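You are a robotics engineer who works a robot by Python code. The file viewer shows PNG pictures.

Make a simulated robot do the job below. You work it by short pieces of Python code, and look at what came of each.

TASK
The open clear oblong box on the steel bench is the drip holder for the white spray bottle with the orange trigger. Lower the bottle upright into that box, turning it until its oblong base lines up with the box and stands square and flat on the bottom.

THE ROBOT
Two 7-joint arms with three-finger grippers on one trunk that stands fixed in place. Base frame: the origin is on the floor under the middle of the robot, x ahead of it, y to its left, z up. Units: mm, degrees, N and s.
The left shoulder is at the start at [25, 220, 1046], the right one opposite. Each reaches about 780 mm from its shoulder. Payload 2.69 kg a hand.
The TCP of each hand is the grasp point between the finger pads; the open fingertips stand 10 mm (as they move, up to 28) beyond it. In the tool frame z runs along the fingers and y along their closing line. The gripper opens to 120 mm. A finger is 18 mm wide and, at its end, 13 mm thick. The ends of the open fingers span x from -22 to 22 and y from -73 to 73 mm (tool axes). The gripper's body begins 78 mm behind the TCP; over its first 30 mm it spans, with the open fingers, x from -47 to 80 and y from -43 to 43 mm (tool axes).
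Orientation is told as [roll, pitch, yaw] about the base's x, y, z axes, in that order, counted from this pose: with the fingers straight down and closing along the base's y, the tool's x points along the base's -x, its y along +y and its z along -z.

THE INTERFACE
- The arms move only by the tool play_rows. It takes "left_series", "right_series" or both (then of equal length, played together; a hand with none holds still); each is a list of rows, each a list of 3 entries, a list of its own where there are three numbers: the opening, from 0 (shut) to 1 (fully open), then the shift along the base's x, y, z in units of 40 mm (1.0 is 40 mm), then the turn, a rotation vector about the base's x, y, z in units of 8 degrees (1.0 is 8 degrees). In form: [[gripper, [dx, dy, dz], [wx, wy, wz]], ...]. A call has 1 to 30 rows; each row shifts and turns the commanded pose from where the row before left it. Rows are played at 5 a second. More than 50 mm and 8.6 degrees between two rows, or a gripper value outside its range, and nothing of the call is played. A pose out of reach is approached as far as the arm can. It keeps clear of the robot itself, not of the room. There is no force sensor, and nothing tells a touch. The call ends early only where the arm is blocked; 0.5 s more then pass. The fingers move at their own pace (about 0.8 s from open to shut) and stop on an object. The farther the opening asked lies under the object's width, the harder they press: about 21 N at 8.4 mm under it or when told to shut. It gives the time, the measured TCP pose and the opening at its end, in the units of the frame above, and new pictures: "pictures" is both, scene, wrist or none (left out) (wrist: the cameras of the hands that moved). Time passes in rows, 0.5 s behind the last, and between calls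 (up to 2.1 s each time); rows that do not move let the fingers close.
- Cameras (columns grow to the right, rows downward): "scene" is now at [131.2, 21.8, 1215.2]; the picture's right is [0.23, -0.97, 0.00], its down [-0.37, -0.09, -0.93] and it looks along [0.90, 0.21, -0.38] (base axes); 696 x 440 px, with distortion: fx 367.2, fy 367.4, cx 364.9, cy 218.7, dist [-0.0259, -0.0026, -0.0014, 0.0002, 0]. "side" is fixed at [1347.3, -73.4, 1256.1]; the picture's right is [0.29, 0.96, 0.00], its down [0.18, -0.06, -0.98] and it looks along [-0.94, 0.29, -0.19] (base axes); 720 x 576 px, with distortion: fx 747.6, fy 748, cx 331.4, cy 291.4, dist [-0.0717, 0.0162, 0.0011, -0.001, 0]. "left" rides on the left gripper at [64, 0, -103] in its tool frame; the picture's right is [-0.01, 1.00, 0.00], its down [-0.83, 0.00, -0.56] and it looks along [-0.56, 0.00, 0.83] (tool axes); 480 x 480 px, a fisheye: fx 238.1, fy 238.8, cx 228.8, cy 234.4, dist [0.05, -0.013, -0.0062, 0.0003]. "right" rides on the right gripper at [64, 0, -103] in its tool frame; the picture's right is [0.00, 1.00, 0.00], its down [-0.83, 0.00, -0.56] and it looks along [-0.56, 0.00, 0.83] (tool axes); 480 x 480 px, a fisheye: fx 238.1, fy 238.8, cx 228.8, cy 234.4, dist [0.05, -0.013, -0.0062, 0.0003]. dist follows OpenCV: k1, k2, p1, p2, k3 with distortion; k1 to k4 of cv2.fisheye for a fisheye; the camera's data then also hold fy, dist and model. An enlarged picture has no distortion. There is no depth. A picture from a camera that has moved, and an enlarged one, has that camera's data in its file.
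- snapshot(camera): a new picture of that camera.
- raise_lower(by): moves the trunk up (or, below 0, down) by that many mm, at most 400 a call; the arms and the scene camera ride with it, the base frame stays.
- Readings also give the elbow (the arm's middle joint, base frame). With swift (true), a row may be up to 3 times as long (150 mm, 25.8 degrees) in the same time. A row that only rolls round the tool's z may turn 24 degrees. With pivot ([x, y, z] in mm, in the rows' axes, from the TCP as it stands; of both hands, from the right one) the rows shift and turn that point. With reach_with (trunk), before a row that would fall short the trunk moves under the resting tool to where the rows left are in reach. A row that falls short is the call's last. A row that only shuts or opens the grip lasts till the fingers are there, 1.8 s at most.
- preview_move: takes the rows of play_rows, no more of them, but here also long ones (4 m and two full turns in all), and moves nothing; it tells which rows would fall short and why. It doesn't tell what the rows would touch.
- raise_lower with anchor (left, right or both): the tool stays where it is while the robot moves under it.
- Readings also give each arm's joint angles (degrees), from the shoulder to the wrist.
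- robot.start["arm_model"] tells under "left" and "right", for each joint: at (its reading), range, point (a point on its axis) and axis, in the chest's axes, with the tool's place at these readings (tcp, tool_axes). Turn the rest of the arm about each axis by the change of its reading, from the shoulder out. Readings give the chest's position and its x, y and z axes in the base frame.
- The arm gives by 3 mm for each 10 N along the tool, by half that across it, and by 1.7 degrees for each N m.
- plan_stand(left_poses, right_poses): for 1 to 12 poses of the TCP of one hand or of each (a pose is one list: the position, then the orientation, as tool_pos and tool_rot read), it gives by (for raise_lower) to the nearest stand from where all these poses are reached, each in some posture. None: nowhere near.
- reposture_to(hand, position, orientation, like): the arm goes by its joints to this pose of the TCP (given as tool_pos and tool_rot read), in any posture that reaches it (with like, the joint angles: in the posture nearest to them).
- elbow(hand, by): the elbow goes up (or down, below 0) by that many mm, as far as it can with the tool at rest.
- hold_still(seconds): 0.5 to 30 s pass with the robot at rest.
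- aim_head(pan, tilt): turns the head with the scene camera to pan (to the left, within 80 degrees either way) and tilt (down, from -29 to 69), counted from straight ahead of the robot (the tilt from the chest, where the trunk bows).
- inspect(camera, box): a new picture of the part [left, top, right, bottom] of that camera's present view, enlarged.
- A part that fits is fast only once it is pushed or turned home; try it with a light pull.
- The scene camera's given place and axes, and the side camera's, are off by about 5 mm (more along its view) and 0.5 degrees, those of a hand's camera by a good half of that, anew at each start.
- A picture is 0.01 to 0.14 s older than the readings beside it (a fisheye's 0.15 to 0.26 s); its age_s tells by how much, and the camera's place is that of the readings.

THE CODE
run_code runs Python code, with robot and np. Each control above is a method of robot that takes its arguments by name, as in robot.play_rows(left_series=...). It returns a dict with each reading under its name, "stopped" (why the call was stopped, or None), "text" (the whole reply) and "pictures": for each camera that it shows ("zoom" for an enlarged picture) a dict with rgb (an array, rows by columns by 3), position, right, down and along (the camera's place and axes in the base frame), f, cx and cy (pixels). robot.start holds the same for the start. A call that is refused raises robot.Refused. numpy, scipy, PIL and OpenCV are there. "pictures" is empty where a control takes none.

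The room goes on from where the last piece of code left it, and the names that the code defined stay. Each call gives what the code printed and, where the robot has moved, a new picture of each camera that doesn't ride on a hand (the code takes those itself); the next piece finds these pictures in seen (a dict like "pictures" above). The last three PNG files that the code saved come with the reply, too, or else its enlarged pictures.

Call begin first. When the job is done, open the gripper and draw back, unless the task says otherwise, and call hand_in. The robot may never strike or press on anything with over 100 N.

Request:
begin()

```text
The code runs in /workdir/runs/start0.
time_s: 0.0
left_tool_pos: [359.7, 314.6, 1104.9]
left_tool_rot: [0.0, -0.1, 0.0]
left_grip_width: 119.9
left_joint angles: [169.4, -22.1, -53.4, 87.0, 33.7, -93.0, -46.4]
left_elbow: [164.3, 132.2, 1287.2]
right_tool_pos: [340.4, -45.3, 1105.7]
right_tool_rot: [0.0, 0.0, 0.0]
right_grip_width: 119.9
right_joint angles: [166.0, 12.6, 62.2, 83.2, -31.7, -92.2, 56.3]
right_elbow: [180.5, -257.0, 1293.2]
trunk travel left (down, up): [-408.0, 30.0]
chest position: [7.2, 0.8, 1051.2]
chest axes: [[0.9637, -0.0002, -0.2669], [0.0002, 1.0, 0.0], [0.2669, -0.0001, 0.9637]]
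head pan, tilt: [13.1, 22.1]
at 0 s; pictures: scene, side
```

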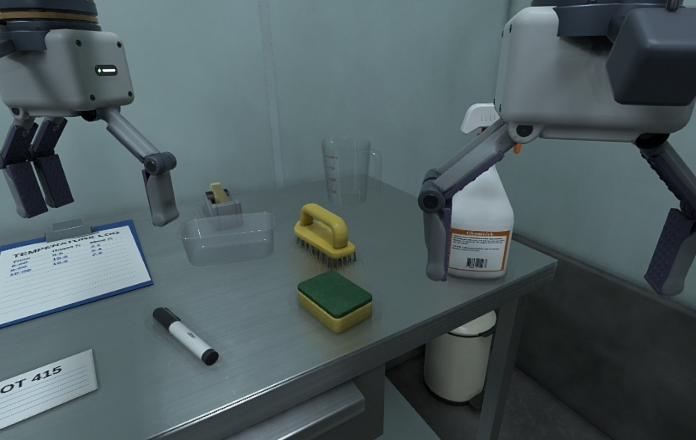

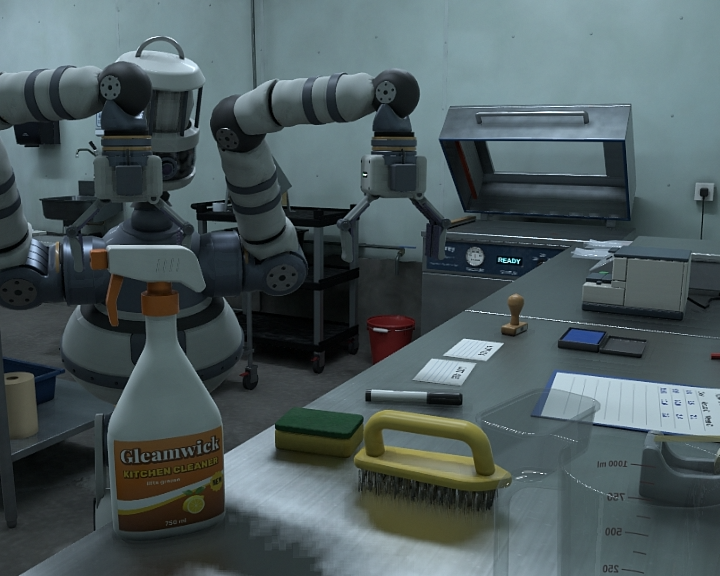

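```python
import json
print(robot.start.keys())
print(robot.start['arm_model'])
for k,p in robot.start['pictures'].items():
    print(k, {a:b for a,b in p.items() if a!='rgb'})
r1=robot.inspect(camera='scene', box=[160,170,300,280])
r2=robot.inspect(camera='side', box=[450,350,640,480])
r3=robot.inspect(camera='side', box=[30,220,300,560])
print({a:b for a,b in r1['pictures']['zoom'].items() if a!='rgb'})
print(r1['text'])
```

```text
dict_keys(['stopped', 'text', 'time_s', 'left_tool_pos', 'left_tool_rot', 'left_grip_width', 'left_joint angles', 'left_elbow', 'right_tool_pos', 'right_tool_rot', 'right_grip_width', 'right_joint angles', 'right_elbow', 'trunk travel left (down, up)', 'chest position', 'chest axes', 'head pan, tilt', 'pictures', 'arm_model'])
{'left': {'at': [169.38, -22.08, -53.37, 86.99, 33.73, -92.95, -46.4], 'range': [[-66.0, 170.0], [-23.0, 147.0], [-147.0, 147.0], [2.0, 144.0], [-164.0, 164.0], [-115.0, 115.0], [-172.0, 172.0]], 'point': [[20.0, 154.2, 0.0], [20.0, 220.2, 0.0], [34.9, 187.4, 79.6], [87.9, 131.8, 270.5], [147.7, 182.3, 316.1], [266.5, 314.4, 358.9], [281.2, 314.4, 305.9]], 'axis': [[0.0, -1.0, 0.0], [-0.9829, 0.0, 0.1843], [-0.1708, 0.3759, -0.9108], [-0.7474, 0.5529, 0.3684], [-0.6501, -0.7229, -0.2341], [0.6976, -0.6899, 0.1932], [-0.2673, -0.0004, 0.9636]], 'slides': [False, False, False, False, False, False, False], 'tcp': [325.5, 314.5, 146.5], 'tool_axes': [[-0.9636, 0.0004, -0.2673], [0.0002, 1.0, 0.0005], [0.2673, 0.0004, -0.9636]]}, 'right': {'at': [165.97, 12.64, 62.15, 83.2, -31.68, -92.22, 56.28], 'range': [[-66.0, 170.0], [-23.0, 147.0], [-147.0, 147.0], [2.0, 144.0], [-164.0, 164.0], [-115.0, 115.0], [-172.0, 172.0]], 'point': [[20.0, -154.2, 0.0], [20.0, -220.2, 0.0], [40.7, -239.3, 82.7], [103.1, -259.5, 277.8], [153.2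, -197.1, 320.1], [249.1, -45.2, 354.1], [263.8, -45.2, 301.1]], 'axis': [[0.0, -1.0, 0.0], [0.9701, 0.0, -0.2425], [0.2367, -0.2187, 0.9467], [-0.833, 0.4558, 0.3136], [0.5246, 0.8308, 0.186], [0.8012, -0.5556, 0.2221], [0.2673, 0.0003, -0.9636]], 'slides': [False, False, False, False, False, False, False], 'tcp': [308.0, -45.2, 141.7], 'tool_axes': [[-0.9636, 0.0005, -0.2673], [0.0004, 1.0, 0.0004], [0.2673, 0.0003, -0.9636]]}}
scene {'position': array([ 131.2,   21.8, 1215.2]), 'right': array([ 0.227 , -0.9739,  0.    ]), 'down': array([-0.3661, -0.0853, -0.9266]), 'along': array([ 0.9025,  0.2103, -0.3759]), 'f': 367.2, 'cx': 364.9, 'cy': 218.7, 'fy': 367.4, 'dist': array([-0.0259, -0.0026, -0.0014,  0.0002,  0.    ]), 'model': 'radial', 'age_s': 0.102}
right {'position': array([ 275.7,  -45.5, 1209.3]), 'right': array([-5.e-03,  1.e+00,  1.e-04]), 'down': array([0.8305, 0.0041, 0.557 ]), 'along': array([ 0.557 ,  0.003 , -0.8305]), 'f': 238.1, 'cx': 228.8, 'cy': 234.4, 'fy': 238.8, 'dist': array([ 0.05  , -0.013 , -0.0062,  0.0003]), 'model': 'fisheye', 'age_s': 0.235}
left {'position': array([ 294.5,  314.4, 1209.6]), 'right': array([ 7.4e-03,  1.0e+00, -4.0e-04]), 'down': array([ 0.8317, -0.0059,  0.5553]), 'along': array([ 0.5553, -0.0045, -0.8317]), 'f': 238.1, 'cx': 228.8, 'cy': 234.4, 'fy': 238.8, 'dist': array([ 0.05  , -0.013 , -0.0062,  0.0003]), 'model': 'fisheye', 'age_s': 0.229}
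side {'position': array([1347.3,  -73.4, 1256.1]), 'right': array([0.2908, 0.9568, 0.    ]), 'down': array([ 0.1823, -0.0554, -0.9817]), 'along': array([-0.9393,  0.2855, -0.1905]), 'f': 747.6, 'cx': 331.4, 'cy': 291.4, 'fy': 748.0, 'dist': array([-0.0717,  0.0162,  0.0011, -0.001 ,  0.    ]), 'model': 'radial', 'age_s': 0.092}
{'position': array([ 131.2,   21.8, 1215.2]), 'right': array([ 0.227 , -0.9739,  0.    ]), 'down': array([-0.3661, -0.0853, -0.9266]), 'along': array([ 0.9025,  0.2103, -0.3759]), 'f': 1457.3, 'cx': 887.7, 'cy': 194.1, 'age_s': 0.102}
3.97 times; it has an f, cx and cy of its own
at 0 s; pictures: 002_zoom.png, 003_zoom.png, 004_zoom.png
```

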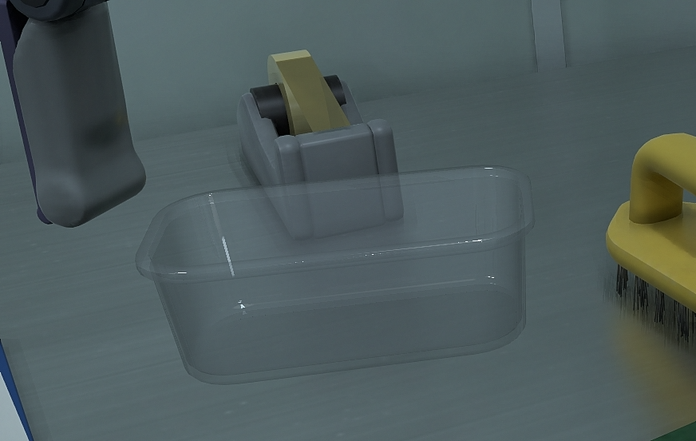

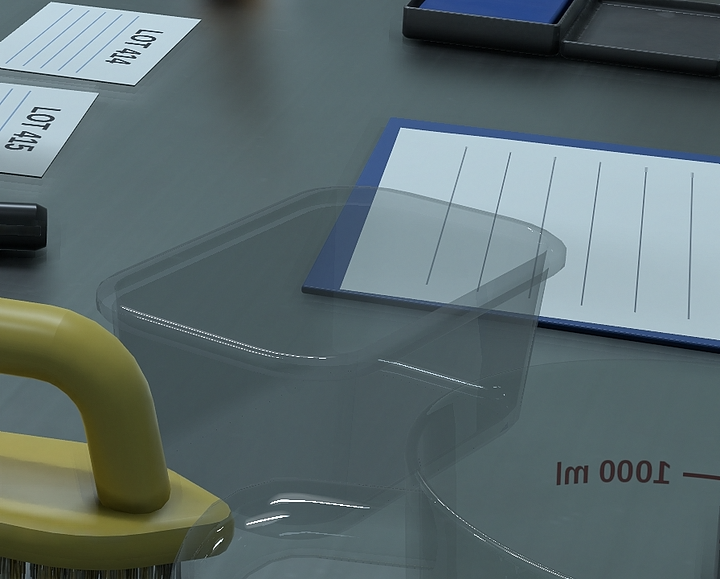

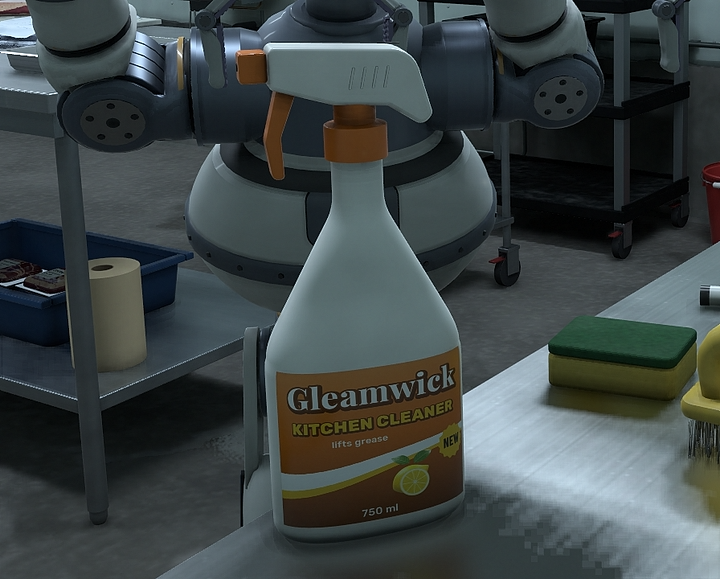

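```python
import cv2, numpy as np
from PIL import Image
from scipy.spatial.transform import Rotation as Rot
np.set_printoptions(precision=2, suppress=True)
def Kof(p): return np.array([[p['f'],0,p['cx']],[0,p.get('fy',p['f']),p['cy']],[0,0,1.]])
def Rof(p):
    R=np.array([p['right'],p['down'],p['along']],float)
    u,s,vt=np.linalg.svd(R); return u@vt
def ray(p,uv):
    uv=np.array(uv,float).reshape(1,1,2)
    m=p.get('model')
    if m=='fisheye': n=cv2.fisheye.undistortPoints(uv,Kof(p),np.array(p['dist'],float))[0,0]
    elif m=='radial': n=cv2.undistortPoints(uv,Kof(p),np.array(p['dist'],float))[0,0]
    else: n=np.array([(uv[0,0,0]-p['cx'])/p['f'],(uv[0,0,1]-p['cy'])/p.get('fy',p['f'])])
    d=Rof(p).T@np.array([n[0],n[1],1.]); return np.array(p['position'],float), d/np.linalg.norm(d)
def proj(p,X):
    X=np.array(X,float).reshape(-1,3); c=(X-np.array(p['position']))@Rof(p).T
    m=p.get('model')
    if m=='fisheye':
        r=np.hypot(c[:,0],c[:,1]); th=np.arctan2(r,c[:,2]); k=p['dist']
        td=th*(1+k[0]*th**2+k[1]*th**4+k[2]*th**6+k[3]*th**8)
        return np.c_[p['f']*td*c[:,0]/r+p['cx'],p['fy']*td*c[:,1]/r+p['cy']]
    d=np.array(p['dist'],float) if m=='radial' else np.zeros(5)
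    return cv2.projectPoints(c,np.zeros(3),np.zeros(3),Kof(p),d)[0].reshape(-1,2)
def onz(p,uv,z):
    o,d=ray(p,uv); return o+d*(z-o[2])/d[2]
def tri(*obs):
    A=np.zeros((3,3));b=np.zeros(3);rs=[ray(p,uv) for p,uv in obs]
    for o,d in rs:
        M=np.eye(3)-np.outer(d,d);A+=M;b+=M@o
    X=np.linalg.solve(A,b)
    return X,[round(float(np.linalg.norm(np.cross(X-o,d))),1) for o,d in rs]
def save(p,name,s=1):
    im=Image.fromarray(np.asarray(p['rgb']).astype(np.uint8))
    if s!=1: im=im.resize((int(im.width*s),int(im.height*s)),Image.LANCZOS)
    im.save(name)
S0=robot.start['pictures']
save(S0['left'],'l.png',2);save(S0['right'],'r.png',2)
Z1=r1['pictures']['zoom'];Z2=r2['pictures']['zoom'];Z3=r3['pictures']['zoom']
print('marker tip',tri((S0['scene'],(210,357)),(S0['side'],(366,396))))
print('marker tip',tri((S0['scene'],(158,313)),(S0['side'],(462,399))))
print('clip corner',tri((S0['scene'],(153,283)),(Z2,(303,291))))
```

```text
marker tip (array([405.58, 264.75, 914.07]), [1.6, 1.6])
marker tip (array([461.51, 384.13, 914.61]), [0.1, 0.1])
clip corner (array([530.14, 452.64, 907.89]), [1.9, 1.9])
at 0 s; pictures: l.png, r.png
```

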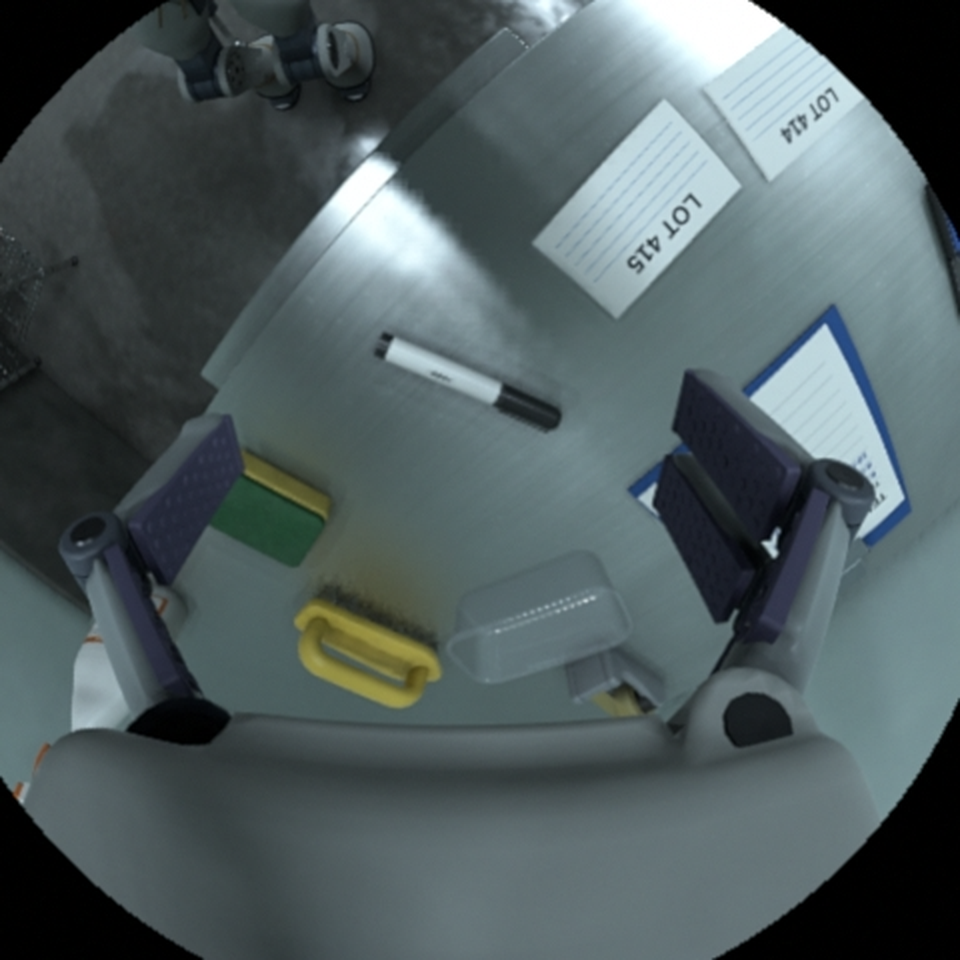

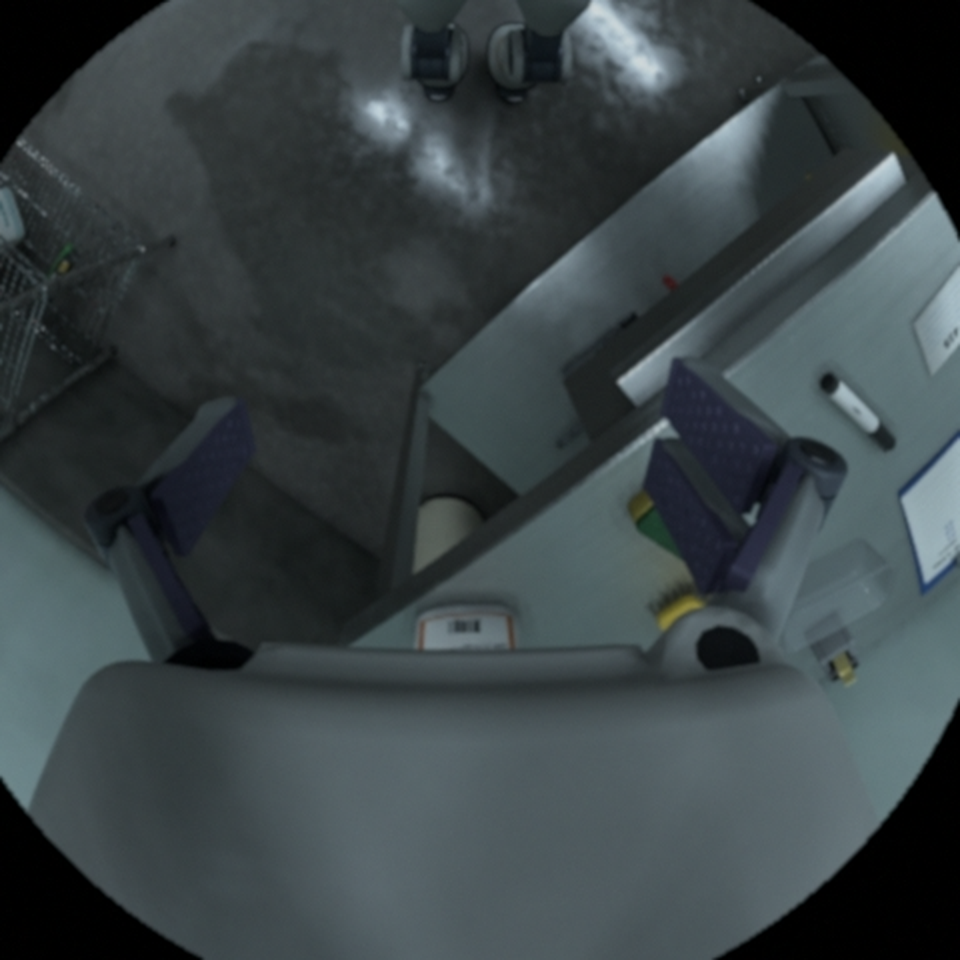

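```python
for z in (950,960,970):
    print(z)
    for uv in [(140,272),(535,232),(525,168),(170,200)]: print('  s',onz(Z1,uv,z))
    for uv in [(92,305),(335,372),(570,250),(340,183)]: print('  d',onz(Z2,uv,z))
print('bottom')
for uv in [(195,385),(525,345)]: print(onz(Z1,uv,905))
print('bottle')
for uv in [(275,535),(300,545),(370,537),(440,523),(465,505)]: print(onz(Z3,uv,905))
r4=robot.inspect(camera='scene', box=[400,90,560,300]);Z4=r4['pictures']['zoom']
```

```text
950
  s [608.97 461.54 950.  ]
  s [686.8  316.04 950.  ]
  s [760.44 357.06 950.  ]
  s [682.48 503.51 950.  ]
  d [623.95 317.25 950.  ]
  d [692.76 359.07 950.  ]
  d [624.4  489.55 950.  ]
  d [542.34 456.17 950.  ]
960
  s [590.95 444.96 960.  ]
  s [665.85 304.94 960.  ]
  s [736.71 344.42 960.  ]
  s [661.69 485.34 960.  ]
  d [647.58 304.49 960.  ]
  d [714.14 344.95 960.  ]
  d [648.01 471.16 960.  ]
  d [568.64 438.87 960.  ]
970
  s [572.94 428.38 970.  ]
  s [644.9  293.85 970.  ]
  s [712.99 331.78 970.  ]
  s [640.91 467.18 970.  ]
  d [671.21 291.72 970.  ]
  d [735.52 330.82 970.  ]
  d [671.63 452.77 970.  ]
  d [594.94 421.57 970.  ]
bottom
[596.93 434.78 905.  ]
[662.42 313.6  905.  ]
bottle
[690.2  -83.11 905.  ]
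[704.93 -70.44 905.  ]
[707.39 -33.8  905.  ]
[703.37   4.64 905.  ]
[687.15  21.09 905.  ]
at 0 s; pictures: 005_zoom.png
```

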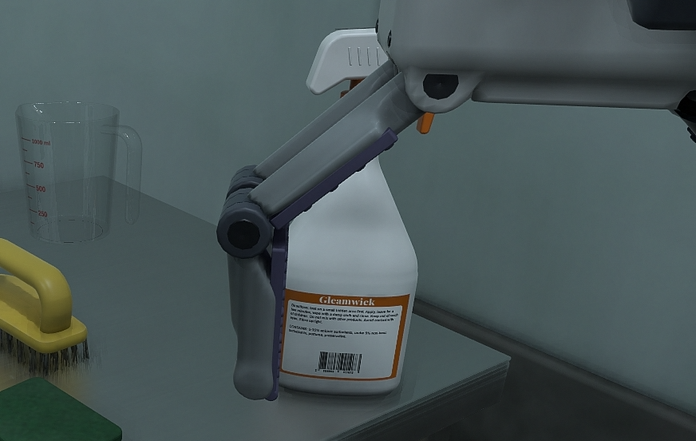

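```python
R0=np.diag([-1.,1,-1])
def rpy2R(rpy): return Rot.from_euler('xyz',rpy,degrees=True).as_matrix()@R0
def R2rpy(R): return Rot.from_matrix(R@R0.T).as_euler('xyz',degrees=True)
state={'last':robot.start}
def pose(h):
    s=state['last']; return np.array(s[h+'_tool_pos'],float), rpy2R(s[h+'_tool_rot'])
def rows_to(p0,Ra,p1,Rb,g,step=30,astep=6,nmin=1):
    d=np.array(p1,float)-p0; w=Rot.from_matrix(Rb@Ra.T).as_rotvec(degrees=True)
    n=max(nmin,int(np.ceil(np.linalg.norm(d)/step)),int(np.ceil(np.linalg.norm(w)/astep)))
    return [[g,(d/n/40).tolist(),(w/n/8).tolist()] for i in range(n)]
def show(r):
    print({k:r[k] for k in r if k not in('text','pictures','chest axes')})
def play(h,rows,pictures=None,**kw):
    a={h+'_series':rows}
    if pictures: a['pictures']=pictures
    r=robot.play_rows(**a,**kw); state['last']=r
    print(h,r[h+'_tool_pos'],r[h+'_tool_rot'],'grip',r[h+'_grip_width'],'J',r[h+'_joint angles'],'elbow',r[h+'_elbow'],'stopped',r['stopped'])
    return r
p,R=pose('right')
rows=rows_to(p,R,[340,-330,1105],R,1.0)
print(robot.preview_move(right_series=rows)['text'])
r=play('right',rows)
print(r['text'])
r5=robot.inspect(camera='scene', box=[400,90,560,300]);Z5=r5['pictures']['zoom']
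```

```text
every row is in reach
right [339.4, -330.4, 1104.2] [0.1, 0.0, -0.1] grip 119.9 J [167.8, 54.7, 59.3, 90.6, -55.8, -112.3, 33.2] elbow [122.4, -445.4, 1206.0] stopped None
time_s: 2.5
left_tool_pos: [359.8, 314.9, 1104.7]
left_tool_rot: [0.0, -0.1, 0.0]
left_grip_width: 119.9
left_joint angles: [169.0, -22.0, -53.2, 87.0, 33.8, -92.8, -46.3]
left_elbow: [164.4, 133.2, 1289.2]
right_tool_pos: [339.4, -330.4, 1104.2]
right_tool_rot: [0.1, 0.0, -0.1]
right_grip_width: 119.9
right_joint angles: [167.8, 54.7, 59.3, 90.6, -55.8, -112.3, 33.2]
right_elbow: [122.4, -445.4, 1206.0]
right joints allow a turn about the tool's z of: [140.0, -200.0]
trunk travel left (down, up): [-408.0, 30.0]
chest position: [5.5, -0.5, 1052.5]
chest axes: [[0.9649, -0.0001, -0.2626], [0.0, 1.0, -0.0002], [0.2626, 0.0002, 0.9649]]
head pan, tilt: [13.1, 22.1]
at 3 s; pictures: scene, side, 008_zoom.png
```

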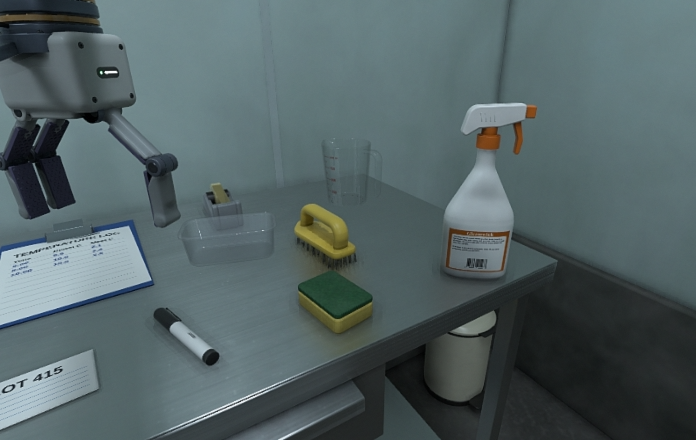

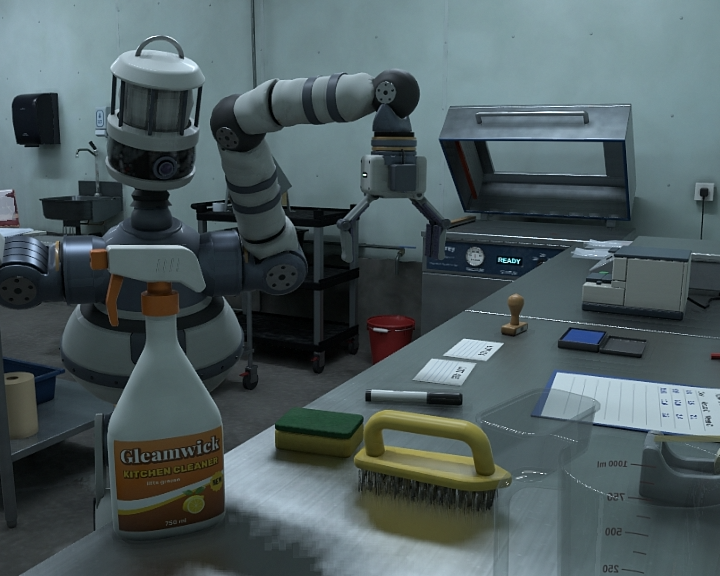

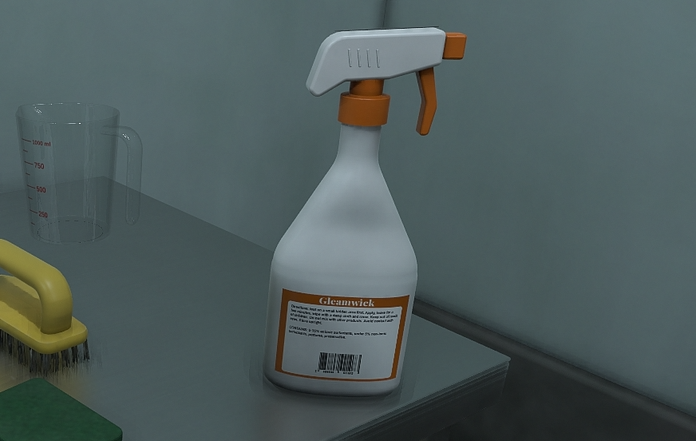

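```python
ZL0=robot.inspect(camera='left', box=[210,250,330,370])['pictures']['zoom']
p,R=pose('left')
Rt=rpy2R([0,-15,20])
rows=rows_to(p,R,[560,370,1105],Rt,1.0)
print(robot.preview_move(left_series=rows)['text'])
```

```text
left hand would fall short: row 7 (row 7: the arm is stretched; short by 6.0 mm and 1.0 degrees; no clear posture reaches the last pose from here; it does with the tool turned by [5.0, -14.0, 0.0] degrees about the base axes; with reach_with the robot looks for a place from which the rows are in reach)
at 3 s; pictures: scene, side, 010_zoom.png
```

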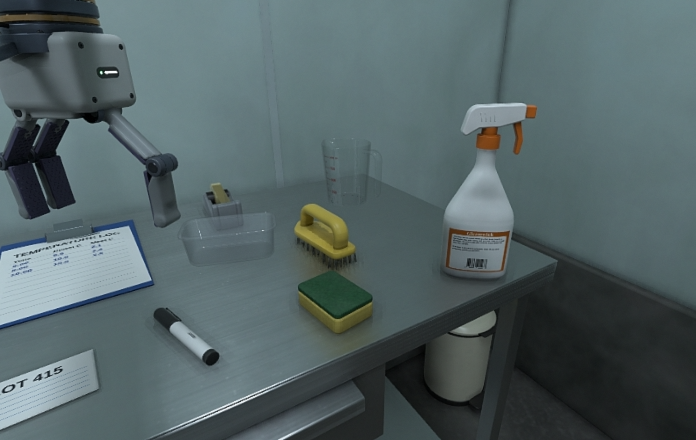

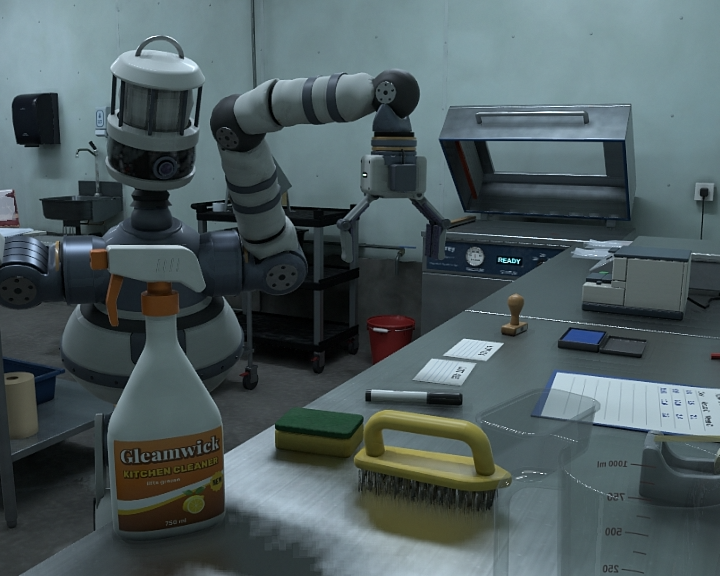

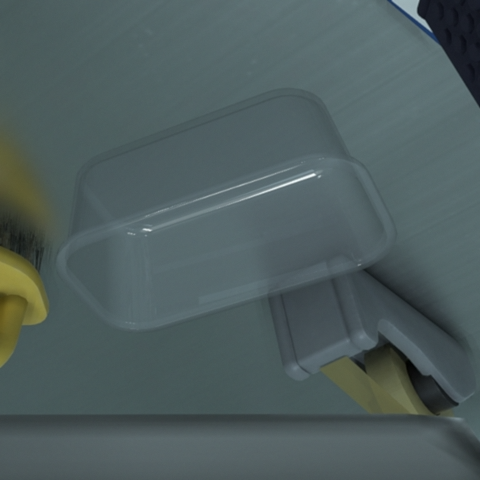

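```python
from scipy.optimize import least_squares
AM=robot.start['arm_model']
def chest():
    s=state['last']; A=np.array(s['chest axes'],float).T
    u,_,vt=np.linalg.svd(A); return np.array(s['chest position'],float),u@vt
def fk(h,q,ch=None):
    m=AM[h]; c,C=ch or chest(); Rr=np.eye(3); t=np.zeros(3); pts=[]
    for i in range(7):
        a=np.array(m['axis'][i]);a/=np.linalg.norm(a);pt=np.array(m['point'][i])
        pts.append(c+C@(Rr@pt+t))
        Ri=Rot.from_rotvec(a*np.radians(q[i]-m['at'][i])).as_matrix()
        t=t+Rr@(pt-Ri@pt); Rr=Rr@Ri
    return c+C@(Rr@np.array(m['tcp'])+t), C@Rr@np.array(m['tool_axes']).T, np.array(pts)
print(fk('right',state['last']['right_joint angles'])[:2], pose('right'))
def ik(h,p,Rt,q0,ch=None,ez=None):
    lo,hi=np.array(AM[h]['range']).T
    def f(q):
        a,b,pts=fk(h,q,ch)
        return np.r_[a-p,Rot.from_matrix(b@Rt.T).as_rotvec(degrees=True)*3,(q-q0)*0.002,0 if ez is None else (pts[3,2]-ez)*0.05]
    s=least_squares(f,np.clip(q0,lo+1.1,hi-1.1),bounds=(lo+1,hi-1))
    return s.x,np.linalg.norm(s.fun[:6])
def sideR(yaw,pitch,up=True):
    y,pi=np.radians([yaw,pitch])
    z=np.array([np.cos(y)*np.cos(pi),np.sin(y)*np.cos(pi),-np.sin(pi)])
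    x=np.array([np.cos(y)*np.sin(pi),np.sin(y)*np.sin(pi),np.cos(pi)])*(1 if up else -1)
    return np.c_[x,np.cross(z,x),z]
rng=np.random.default_rng(0)
lo,hi=np.array(AM['left']['range']).T
for name,pp,RR in [('grasp',[678,-32,1000],sideR(3,10)),('place',[650,395,1002],sideR(28,10))]:
    print(name,R2rpy(RR))
    for i in range(12):
        q,e=ik('left',np.array(pp),RR,rng.uniform(lo,hi),ez=1100)
        if e<1: print(q.round(0),fk('left',q)[2][[3,5]].round(0).tolist())
```

```text
(array([ 340.21, -330.5 , 1104.61]), array([[-1., -0.,  0.],
       [-0.,  1.,  0.],
       [-0.,  0., -1.]])) (array([ 339.4, -330.4, 1104.2]), array([[-1.,  0.,  0.],
       [ 0.,  1.,  0.],
       [-0.,  0., -1.]]))
grasp [   0.   80. -177.]
[ 118.   -5.   65.   62. -153.  -62.  -77.] [[308.0, 171.0, 1100.0], [461.0, -43.0, 1038.0]]
[ 118.   -5.   65.   62. -153.  -62.  -77.] [[308.0, 171.0, 1100.0], [461.0, -43.0, 1038.0]]
[ 118.   -5.   65.   62. -153.  -62.  -77.] [[308.0, 171.0, 1100.0], [461.0, -43.0, 1038.0]]
[118.  -5.  65.  62.  27.  62. 103.] [[308.0, 171.0, 1100.0], [461.0, -43.0, 1038.0]]
[ 118.   -5.   65.   62. -153.  -62.  -77.] [[308.0, 171.0, 1100.0], [461.0, -43.0, 1038.0]]
[  84.   -8.  126.   62.  163.  -65. -118.] [[297.0, 156.0, 961.0], [461.0, -44.0, 1038.0]]
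[118.  -5.  65.  62.  27.  62. 103.] [[308.0, 171.0, 1100.0], [461.0, -43.0, 1038.0]]
place [   0.   80. -152.]
[123.  49.  61.  89.  16.  62. 101.] [[229.0, 423.0, 1100.0], [458.0, 293.0, 1040.0]]
[123.  49.  61.  89.  16.  62. 101.] [[229.0, 423.0, 1100.0], [458.0, 293.0, 1040.0]]
[123.  49.  61.  89.  16.  62. 101.] [[229.0, 423.0, 1100.0], [458.0, 293.0, 1040.0]]
[ -55.  132. -121.   89. -163.  -62.  -78.] [[229.0, 421.0, 1104.0], [458.0, 293.0, 1040.0]]
[ 133.  -22.  -45.   89.   11.   27. -138.] [[280.0, 129.0, 1159.0], [458.0, 293.0, 1040.0]]
[ 133.  -22.  -45.   89.   11.   27. -138.] [[280.0, 129.0, 1159.0], [458.0, 293.0, 1040.0]]
[146.   0. -14.  89.  28.  37. 171.] [[264.0, 229.0, 1216.0], [459.0, 293.0, 1040.0]]
[123.  49.  61.  89.  16.  62. 101.] [[229.0, 423.0, 1100.0], [458.0, 293.0, 1040.0]]
at 3 s; pictures: none, as the robot has not moved
```

```python
p,R=pose('left')
rows=[[1.0,[0,0,0],[0,0,15/8]] for i in range(12)]
R1=Rot.from_euler('z',180,degrees=True).as_matrix()@R
rows2=rows_to(p,R1,[590,365,1100],sideR(20,45),1.0)
print(robot.preview_move(left_series=rows+rows2)['text'])
r=play('left',rows)
```

```text
every row is in reach
left [359.6, 314.8, 1104.8] [-0.1, -0.1, -179.7] grip 119.9 J [167.1, -23.4, -56.9, 86.8, 36.1, -94.6, 131.8] elbow [169.8, 125.7, 1281.5] stopped None
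at 5 s; pictures: scene, side
```

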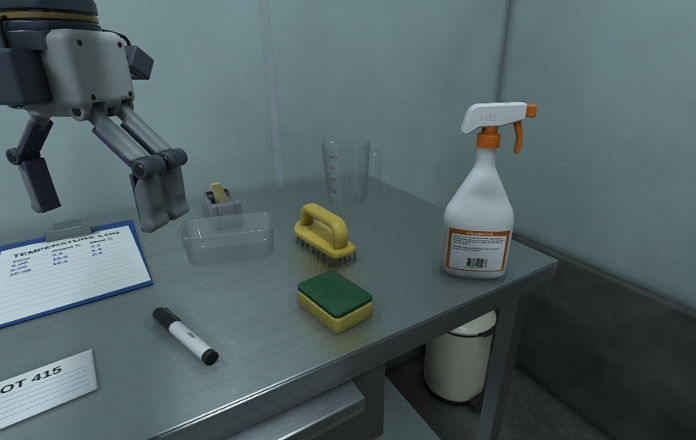

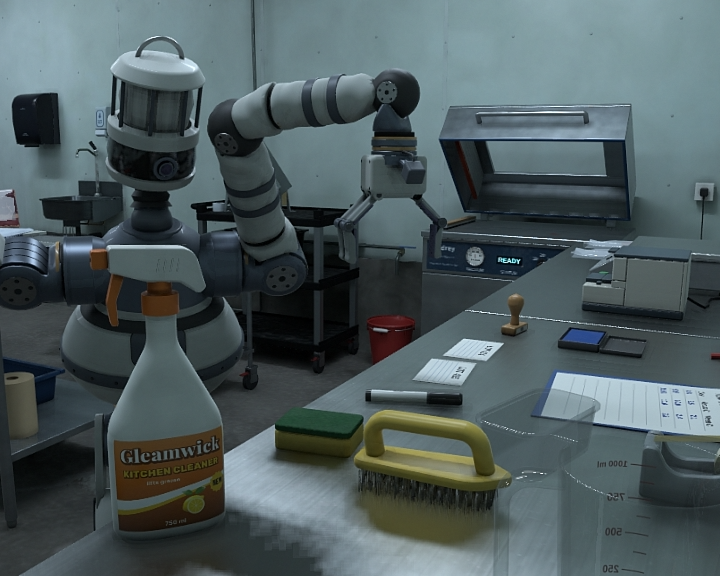

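```python
p,R=pose('left')
rows2=rows_to(p,R,[640,390,1090],sideR(28,45),1.0)
pv=robot.preview_move(left_series=rows2)['text'];print(pv)
if 'every row' in pv:
    r=play('left',rows2,pictures='wrist')
    L1=r['pictures']['left'];save(L1,'l.png',2)
    print(proj(L1,[650,395,935]))
```

```text
every row is in reach
left [637.8, 388.0, 1091.3] [0.1, 45.1, -152.3] grip 119.9 J [140.8, -12.8, -62.7, 54.5, 59.3, -51.8, 170.1] elbow [267.3, 182.8, 1200.5] stopped None
[[228.48 244.42]]
at 8 s; pictures: scene, side, l.png
```

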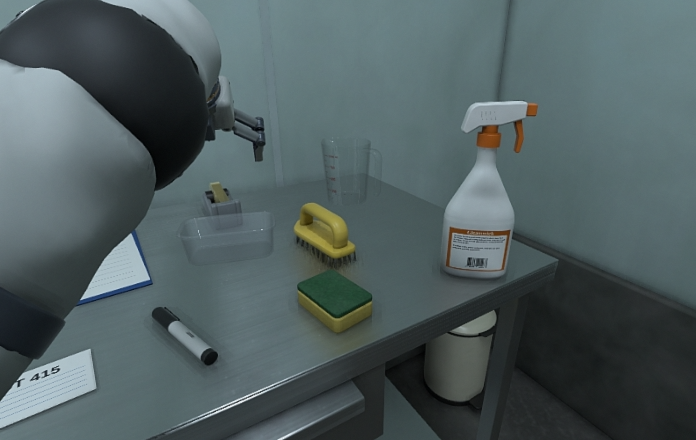

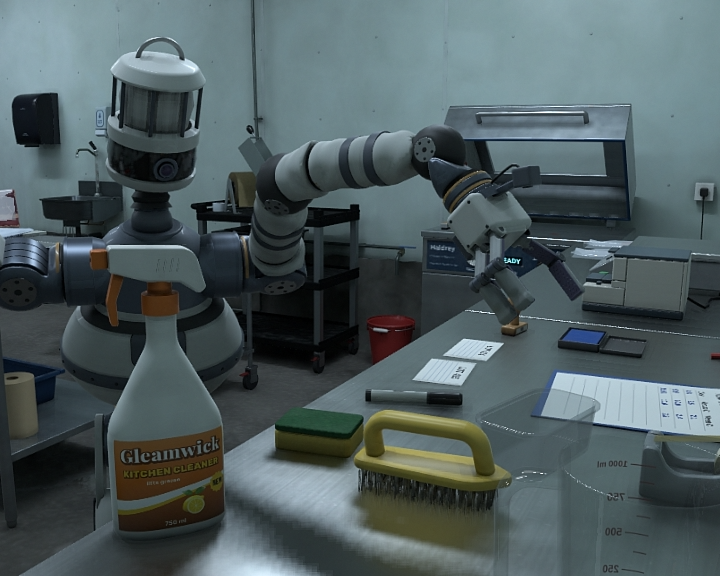

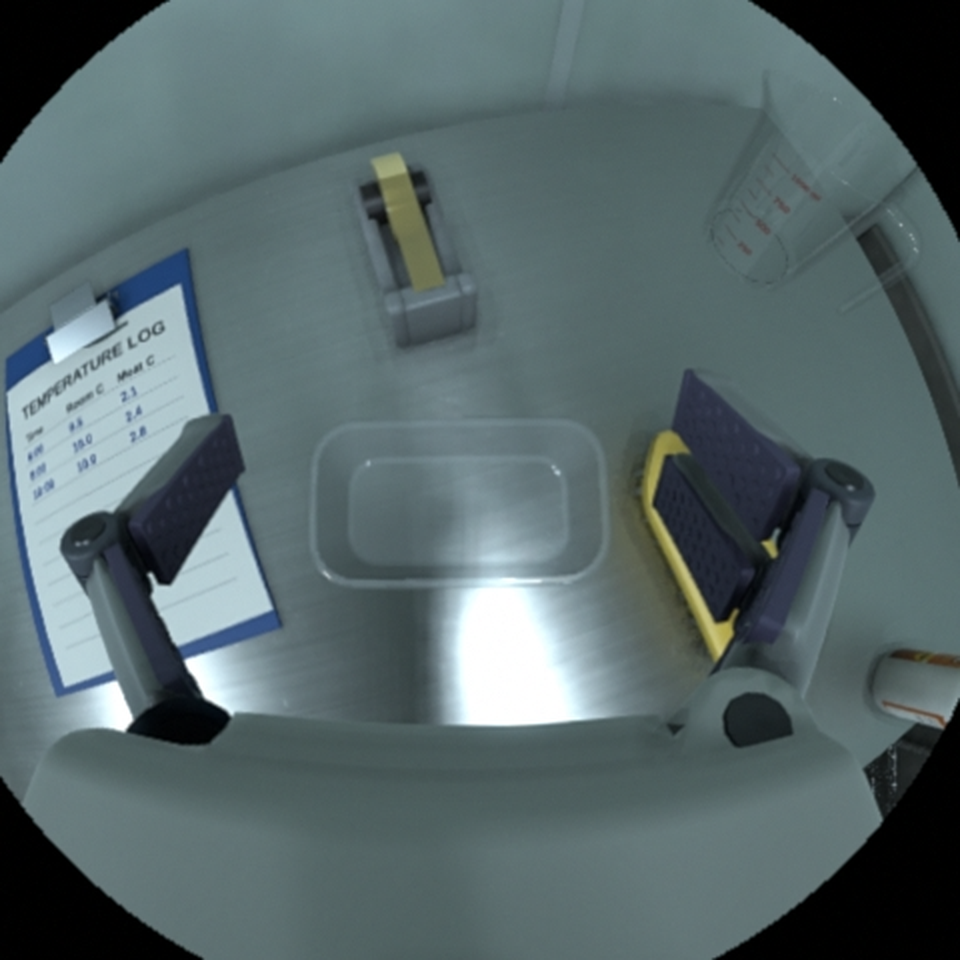

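```python
ZL1=robot.inspect(camera='left', box=[145,165,315,335])['pictures']['zoom']
ZL1b=robot.inspect(camera='left', box=[400,300,480,380])['pictures']['zoom']
def enh(p,name,s=2,lo=1,hi=99):
    a=np.asarray(p['rgb']).astype(float); l,h=np.percentile(a,[lo,hi]); a=np.clip((a-l)/(h-l),0,1)*255
    im=Image.fromarray(a.astype(np.uint8)); im.resize((int(im.width*s),int(im.height*s)),Image.LANCZOS).save(name)
enh(ZL1,'a.png',2,1,90); enh(ZL1b,'b.png',2)
```

```text
at 8 s; pictures: a.png, b.png
```

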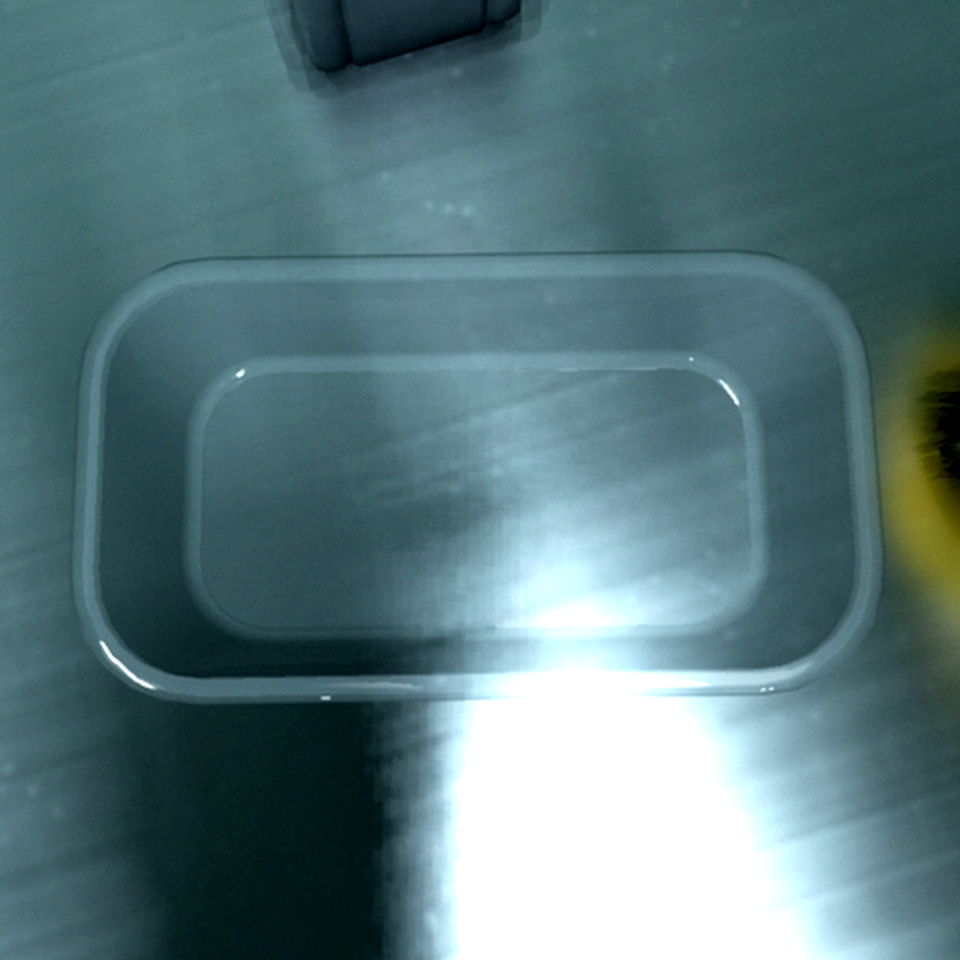

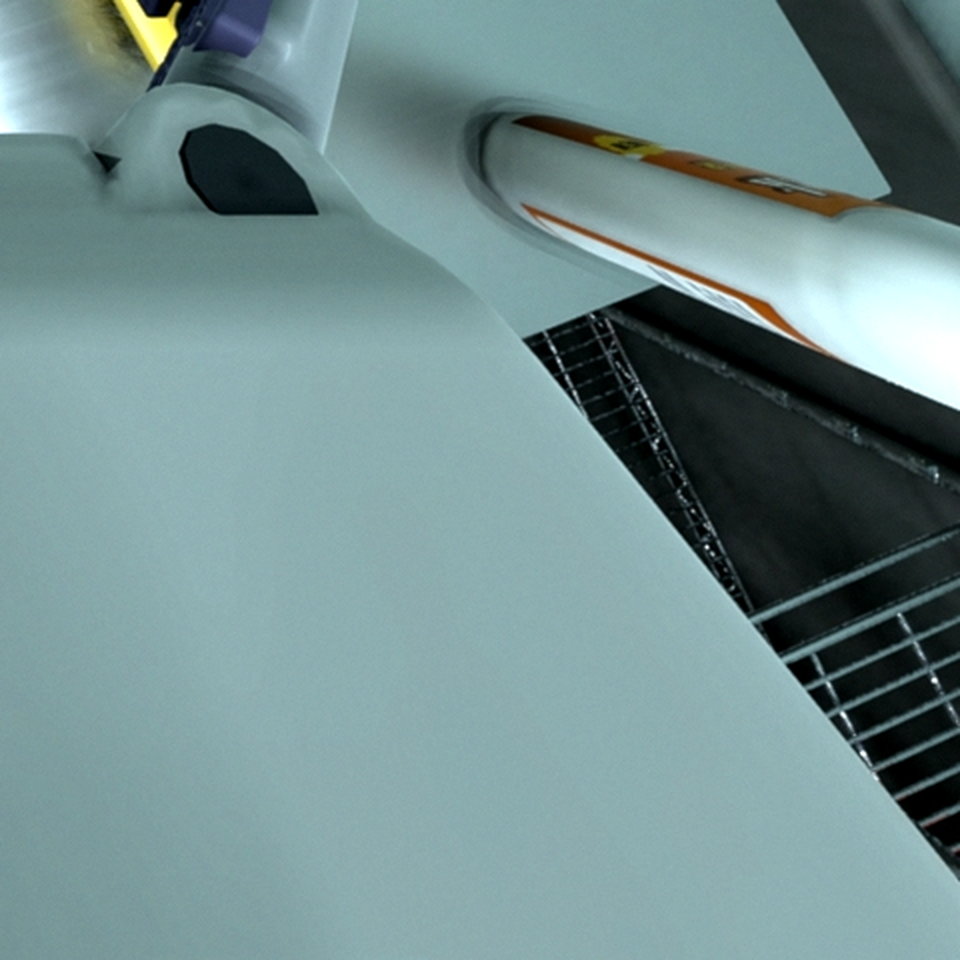

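```python
def h2(uv,s=2): return ((uv[0]+.5)/s-.5,(uv[1]+.5)/s-.5)
def rect(p,far,near,left,right,z,s=2):
    F,N,Lf,Rg=[np.array([onz(p,h2(u,s),z)[:2] for u in e]) for e in (far,near,left,right)]
    a=[np.degrees(np.arctan2(*(e[0]-e[1])[::-1]))-90 for e in (F,N)]
    y=np.radians(np.mean(a)); u=np.array([np.cos(y),np.sin(y)]); v=np.array([-u[1],u[0]])
    f,n,l,r_=(F@u).mean(),(N@u).mean(),(Lf@v).mean(),(Rg@v).mean()
    print('z',z,'yaw',np.round(a,2),'centre',u*(f+n)/2+v*(l+r_)/2,'W',round(f-n,1),'L',round(l-r_,1))
for z in (958,962,966):
    rect(ZL1,[(220,258),(740,251)],[(200,703),(770,695)],[(80,380),(71,560)],[(872,380),(883,550)],z)
    rect(ZL1,[(220,281),(740,275)],[(200,677),(760,670)],[(104,400),(99,560)],[(847,400),(855,550)],z)
rect(ZL1,[(260,356),(690,352)],[(260,640),(690,637)],[(187,430),(184,560)],[(762,430),(768,560)],908)
rect(ZL1,[(260,370),(690,367)],[(260,628),(690,624)],[(203,430),(201,560)],[(745,430),(750,560)],906)
print('clip corner',tri((S0['left'],h2((628,491))),(L1,h2((282,627)))))
print('clip corner',tri((S0['left'],h2((628,491))),(L1,h2((282,627))),(S0['scene'],(153,283)),(Z2,(303,291))))
# bottle
print('nozzle tip',tri((Z5,(465,45)),(Z3,(238,66))))
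print('trigger tip',tri((Z5,(423,134)),(Z3,(277,179))))
print('head tail',tri((Z5,(311,93)),(Z3,(427,120))))
print('collar',tri((Z5,(364,110)),(Z3,(355,142))))
```

```text
z 958 yaw [28.31 28.32] centre [641.57 389.31] W 92.5 L 166.2
z 958 yaw [28.2  28.24] centre [641.42 389.32] W 82.3 L 155.0
z 962 yaw [28.31 28.32] centre [641.1  389.07] W 91.1 L 163.5
z 962 yaw [28.2  28.24] centre [640.96 389.08] W 81.0 L 152.6
z 966 yaw [28.31 28.32] centre [640.63 388.83] W 89.6 L 160.9
z 966 yaw [28.2  28.24] centre [640.49 388.84] W 79.7 L 150.1
z 908 yaw [28.06 27.93] centre [641.97 389.83] W 70.5 L 143.2
z 906 yaw [27.93 28.06] centre [641.77 389.85] W 64.2 L 135.7
clip corner (array([519.88, 454.59, 905.76]), [2.1, 2.1])
clip corner (array([523.73, 453.88, 906.99]), [4.0, 4.4, 6.4, 3.2])
nozzle tip (array([ 689.57,  -88.01, 1163.84]), [1.2, 1.2])
trigger tip (array([ 692.84,  -71.83, 1104.2 ]), [0.4, 0.4])
head tail (array([ 690.36,    6.16, 1130.07]), [0.3, 0.3])
collar (array([ 688.09,  -30.94, 1120.06]), [0.2, 0.2])
at 8 s; pictures: none, as the robot has not moved
```

```python
pt=np.array([540,230,1130.]);Rt=sideR(-10,20)
q,e=ik('left',pt,Rt,np.array([130,30,50,100,20,30,110.]),ez=1130);print(q,e,fk('left',q)[2][[3,5]])
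q0=np.array(state['last']['left_joint angles'])
for s in np.linspace(0,1,9):
    a,b,pts=fk('left',q0+(q-q0)*s);print(a.round(0),b[:,2].round(2),pts[3].round(0),pts[5].round(0))
print(R2rpy(Rt))
```

```text
[138.33  61.28  83.74 114.01  60.31  55.56  56.03] 0.0002746715608507782 [[ 165.93  462.06 1130.05]
 [ 336.03  266.   1205.45]]
[ 637.  388. 1091.] [ 0.63  0.33 -0.71] [ 270.  180. 1200.] [ 499.  316. 1247.]
[641. 413. 990.] [ 0.64  0.2  -0.74] [ 277.  222. 1194.] [ 500.  369. 1154.]
[635. 399. 903.] [ 0.65  0.09 -0.75] [ 278.  262. 1186.] [ 491.  379. 1069.]
[625. 354. 847.] [ 0.66 -0.01 -0.75] [ 273.  299. 1178.] [ 479.  356. 1012.]
[618. 293. 834.] [ 0.69 -0.09 -0.72] [ 263.  335. 1170.] [466. 314. 993.]
[612. 236. 866.] [ 0.72 -0.17 -0.67] [ 248.  370. 1162.] [ 452.  272. 1014.]
[602. 201. 937.] [ 0.78 -0.21 -0.59] [ 227.  403. 1153.] [ 431.  247. 1067.]
[ 581.  198. 1031.] [ 0.85 -0.22 -0.48] [ 199.  434. 1142.] [ 394.  246. 1137.]
[ 540.  230. 1130.] [ 0.93 -0.16 -0.34] [ 166.  462. 1130.] [ 336.  266. 1205.]
[  0.  70. 170.]
at 8 s; pictures: none, as the robot has not moved
```

```python
def ik_ey(h,p,Rt,q0,ey):
    lo,hi=np.array(AM[h]['range']).T
    def f(q):
        a,b,pts=fk(h,q)
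        return np.r_[a-p,Rot.from_matrix(b@Rt.T).as_rotvec(degrees=True)*3,(q-q0)*0.002,(pts[3,1]-ey)*0.05]
    s=least_squares(f,np.clip(q0,lo+1.1,hi-1.1),bounds=(lo+1,hi-1))
    return s.x,np.linalg.norm(s.fun[:6])
p,R=pose('left');q=q0.copy();QS=[]
for ey in range(200,420,25):
    q,e=ik_ey('left',p,R,q,ey);QS.append(q);print(ey,q.round(0),round(e,1),fk('left',q)[2][3].round(0))
for qa,qb in [(q0,QS[2]),(QS[2],QS[4]),(QS[4],QS[6]),(QS[6],QS[7])]:
    print([ (fk('left',qa+(qb-qa)*s)[0]-p).round(0).tolist() for s in (.25,.5,.75)])
```

```text
200 [142. -12. -60.  54.  57. -51. 171.] 0.1 [ 268.  183. 1203.]
225 [142. -12. -60.  54.  56. -51. 171.] 0.2 [ 268.  183. 1203.]
250 [142. -12. -60.  54.  56. -51. 171.] 0.4 [ 268.  183. 1204.]
275 [142. -12. -60.  54.  56. -51. 171.] 0.5 [ 268.  184. 1204.]
300 [142. -12. -59.  54.  56. -51. 171.] 0.6 [ 268.  184. 1204.]
325 [142. -12. -59.  54.  56. -51. 171.] 0.8 [ 268.  184. 1204.]
350 [142. -12. -59.  54.  56. -51. 171.] 0.9 [ 268.  185. 1205.]
375 [142. -12. -59.  54.  55. -50. 171.] 1.0 [ 267.  185. 1205.]
400 [142. -12. -59.  54.  55. -50. 171.] 1.2 [ 267.  185. 1205.]
[[-0.0, 0.0, -0.0], [-0.0, 0.0, -0.0], [-0.0, 0.0, -0.0]]
[[0.0, 0.0, 0.0], [0.0, 0.0, 0.0], [0.0, 0.0, 0.0]]
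[[0.0, 0.0, 0.0], [0.0, 0.0, 0.0], [0.0, 0.0, 0.0]]
[[0.0, 0.0, 0.0], [0.0, 0.0, 0.0], [0.0, 0.0, 0.0]]
at 8 s; pictures: none, as the robot has not moved
```

```python
QW=[q0,np.array([150,0,-30,70,50,-25,150.]),np.array([148,18,10,85,45,10,130.]),np.array([138,35,55,100,45,45,95.])]
for qa,qb in zip(QW[:-1],QW[1:]):
    for s in np.linspace(0,1,5):
        a,b,pts=fk('left',qa+(qb-qa)*s);print(a.round(0),b[:,2].round(2),b[:,0].round(2),pts[3].round(0),pts[5].round(0))
    print()
```

```text
[ 637.  388. 1091.] [ 0.63  0.33 -0.71] [0.63 0.33 0.71] [ 270.  180. 1200.] [ 499.  316. 1247.]
[ 638.  404. 1071.] [ 0.65  0.3  -0.7 ] [0.62 0.32 0.71] [ 267.  194. 1207.] [ 495.  339. 1225.]
[ 639.  412. 1050.] [ 0.67  0.27 -0.69] [0.62 0.31 0.72] [ 263.  208. 1215.] [ 490.  353. 1203.]
[ 640.  409. 1031.] [ 0.7   0.23 -0.68] [0.62 0.29 0.73] [ 257.  221. 1222.] [ 487.  359. 1181.]
[ 642.  398. 1015.] [ 0.72  0.19 -0.66] [0.61 0.26 0.74] [ 251.  234. 1230.] [ 483.  356. 1162.]

[ 642.  398. 1015.] [ 0.72  0.19 -0.66] [0.61 0.26 0.74] [ 251.  234. 1230.] [ 483.  356. 1162.]
[648. 377. 976.] [ 0.74  0.14 -0.66] [0.61 0.26 0.75] [ 253.  253. 1225.] [ 485.  346. 1121.]
[651. 349. 948.] [ 0.76  0.1  -0.64] [0.6  0.26 0.75] [ 254.  271. 1220.] [ 483.  328. 1090.]
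[653. 316. 933.] [ 0.79  0.05 -0.62] [0.59 0.25 0.77] [ 253.  288. 1215.] [ 479.  304. 1069.]
[653. 282. 932.] [ 0.81  0.02 -0.58] [0.56 0.25 0.79] [ 250.  305. 1211.] [ 473.  278. 1060.]

[653. 282. 932.] [ 0.81  0.02 -0.58] [0.56 0.25 0.79] [ 250.  305. 1211.] [ 473.  278. 1060.]
[648. 238. 927.] [ 0.83 -0.03 -0.56] [0.55 0.2  0.81] [ 253.  321. 1199.] [ 465.  244. 1050.]
[640. 201. 937.] [ 0.84 -0.06 -0.53] [0.53 0.16 0.83] [ 253.  337. 1187.] [ 454.  214. 1054.]
[631. 174. 959.] [ 0.86 -0.08 -0.5 ] [0.5  0.11 0.86] [ 251.  352. 1176.] [ 440.  191. 1069.]
[619. 159. 993.] [ 0.89 -0.08 -0.46] [0.46 0.07 0.88] [ 247.  368. 1165.] [ 424.  177. 1093.]
at 8 s; pictures: none, as the robot has not moved
```

```python
QW=[q0,np.array([150,-5,-40,54,55,-20,155.]),np.array([153,15,5,56,45,20,125.]),np.array([140,33,55,68,35,45,100.])]
for qa,qb in zip(QW[:-1],QW[1:]):
    for s in np.linspace(0,1,5):
        a,b,pts=fk('left',qa+(qb-qa)*s);print(a.round(0),b[:,2].round(2),b[:,0].round(2),pts[3].round(0),pts[5].round(0))
    print()
```

```text
[ 637.  388. 1091.] [ 0.63  0.33 -0.71] [0.63 0.33 0.71] [ 270.  180. 1200.] [ 499.  316. 1247.]
[ 655.  392. 1109.] [ 0.71  0.32 -0.62] [0.56 0.27 0.78] [ 266.  189. 1208.] [ 498.  321. 1247.]
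[ 671.  394. 1131.] [ 0.79  0.31 -0.53] [0.49 0.21 0.85] [ 261.  197. 1216.] [ 497.  325. 1248.]
[ 683.  394. 1157.] [ 0.85  0.31 -0.43] [0.4  0.16 0.9 ] [ 256.  205. 1224.] [ 496.  326. 1251.]
[ 692.  395. 1186.] [ 0.9   0.31 -0.31] [0.29 0.12 0.95] [ 250.  213. 1232.] [ 494.  326. 1255.]

[ 692.  395. 1186.] [ 0.9   0.31 -0.31] [0.29 0.12 0.95] [ 250.  213. 1232.] [ 494.  326. 1255.]
[ 705.  396. 1181.] [ 0.93  0.29 -0.24] [0.22 0.09 0.97] [ 249.  234. 1232.] [ 501.  331. 1234.]
[ 714.  396. 1186.] [ 0.94  0.3  -0.15] [0.14 0.07 0.99] [ 247.  254. 1232.] [ 506.  331. 1219.]
[ 716.  397. 1201.] [ 0.95  0.32 -0.06] [0.04 0.05 1.  ] [ 243.  274. 1232.] [ 508.  326. 1214.]
[ 711.  401. 1225.] [0.93 0.37 0.03] [-0.05  0.05  1.  ] [ 238.  293. 1232.] [ 506.  321. 1219.]

[ 711.  401. 1225.] [0.93 0.37 0.03] [-0.05  0.05  1.  ] [ 238.  293. 1232.] [ 506.  321. 1219.]
[ 720.  379. 1187.] [ 0.94  0.35 -0.02] [-0.02  0.09  1.  ] [ 244.  309. 1217.] [ 513.  303. 1191.]
[ 721.  358. 1166.] [ 0.94  0.33 -0.05] [0.   0.13 0.99] [ 247.  326. 1203.] [ 513.  285. 1176.]
[ 717.  343. 1160.] [ 0.94  0.32 -0.06] [0.01 0.17 0.99] [ 249.  342. 1189.] [ 509.  271. 1173.]
[ 708.  337. 1168.] [ 0.94  0.33 -0.06] [-0.    0.21  0.98] [ 247.  359. 1175.] [ 500.  265. 1182.]
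at 8 s; pictures: none, as the robot has not moved
```

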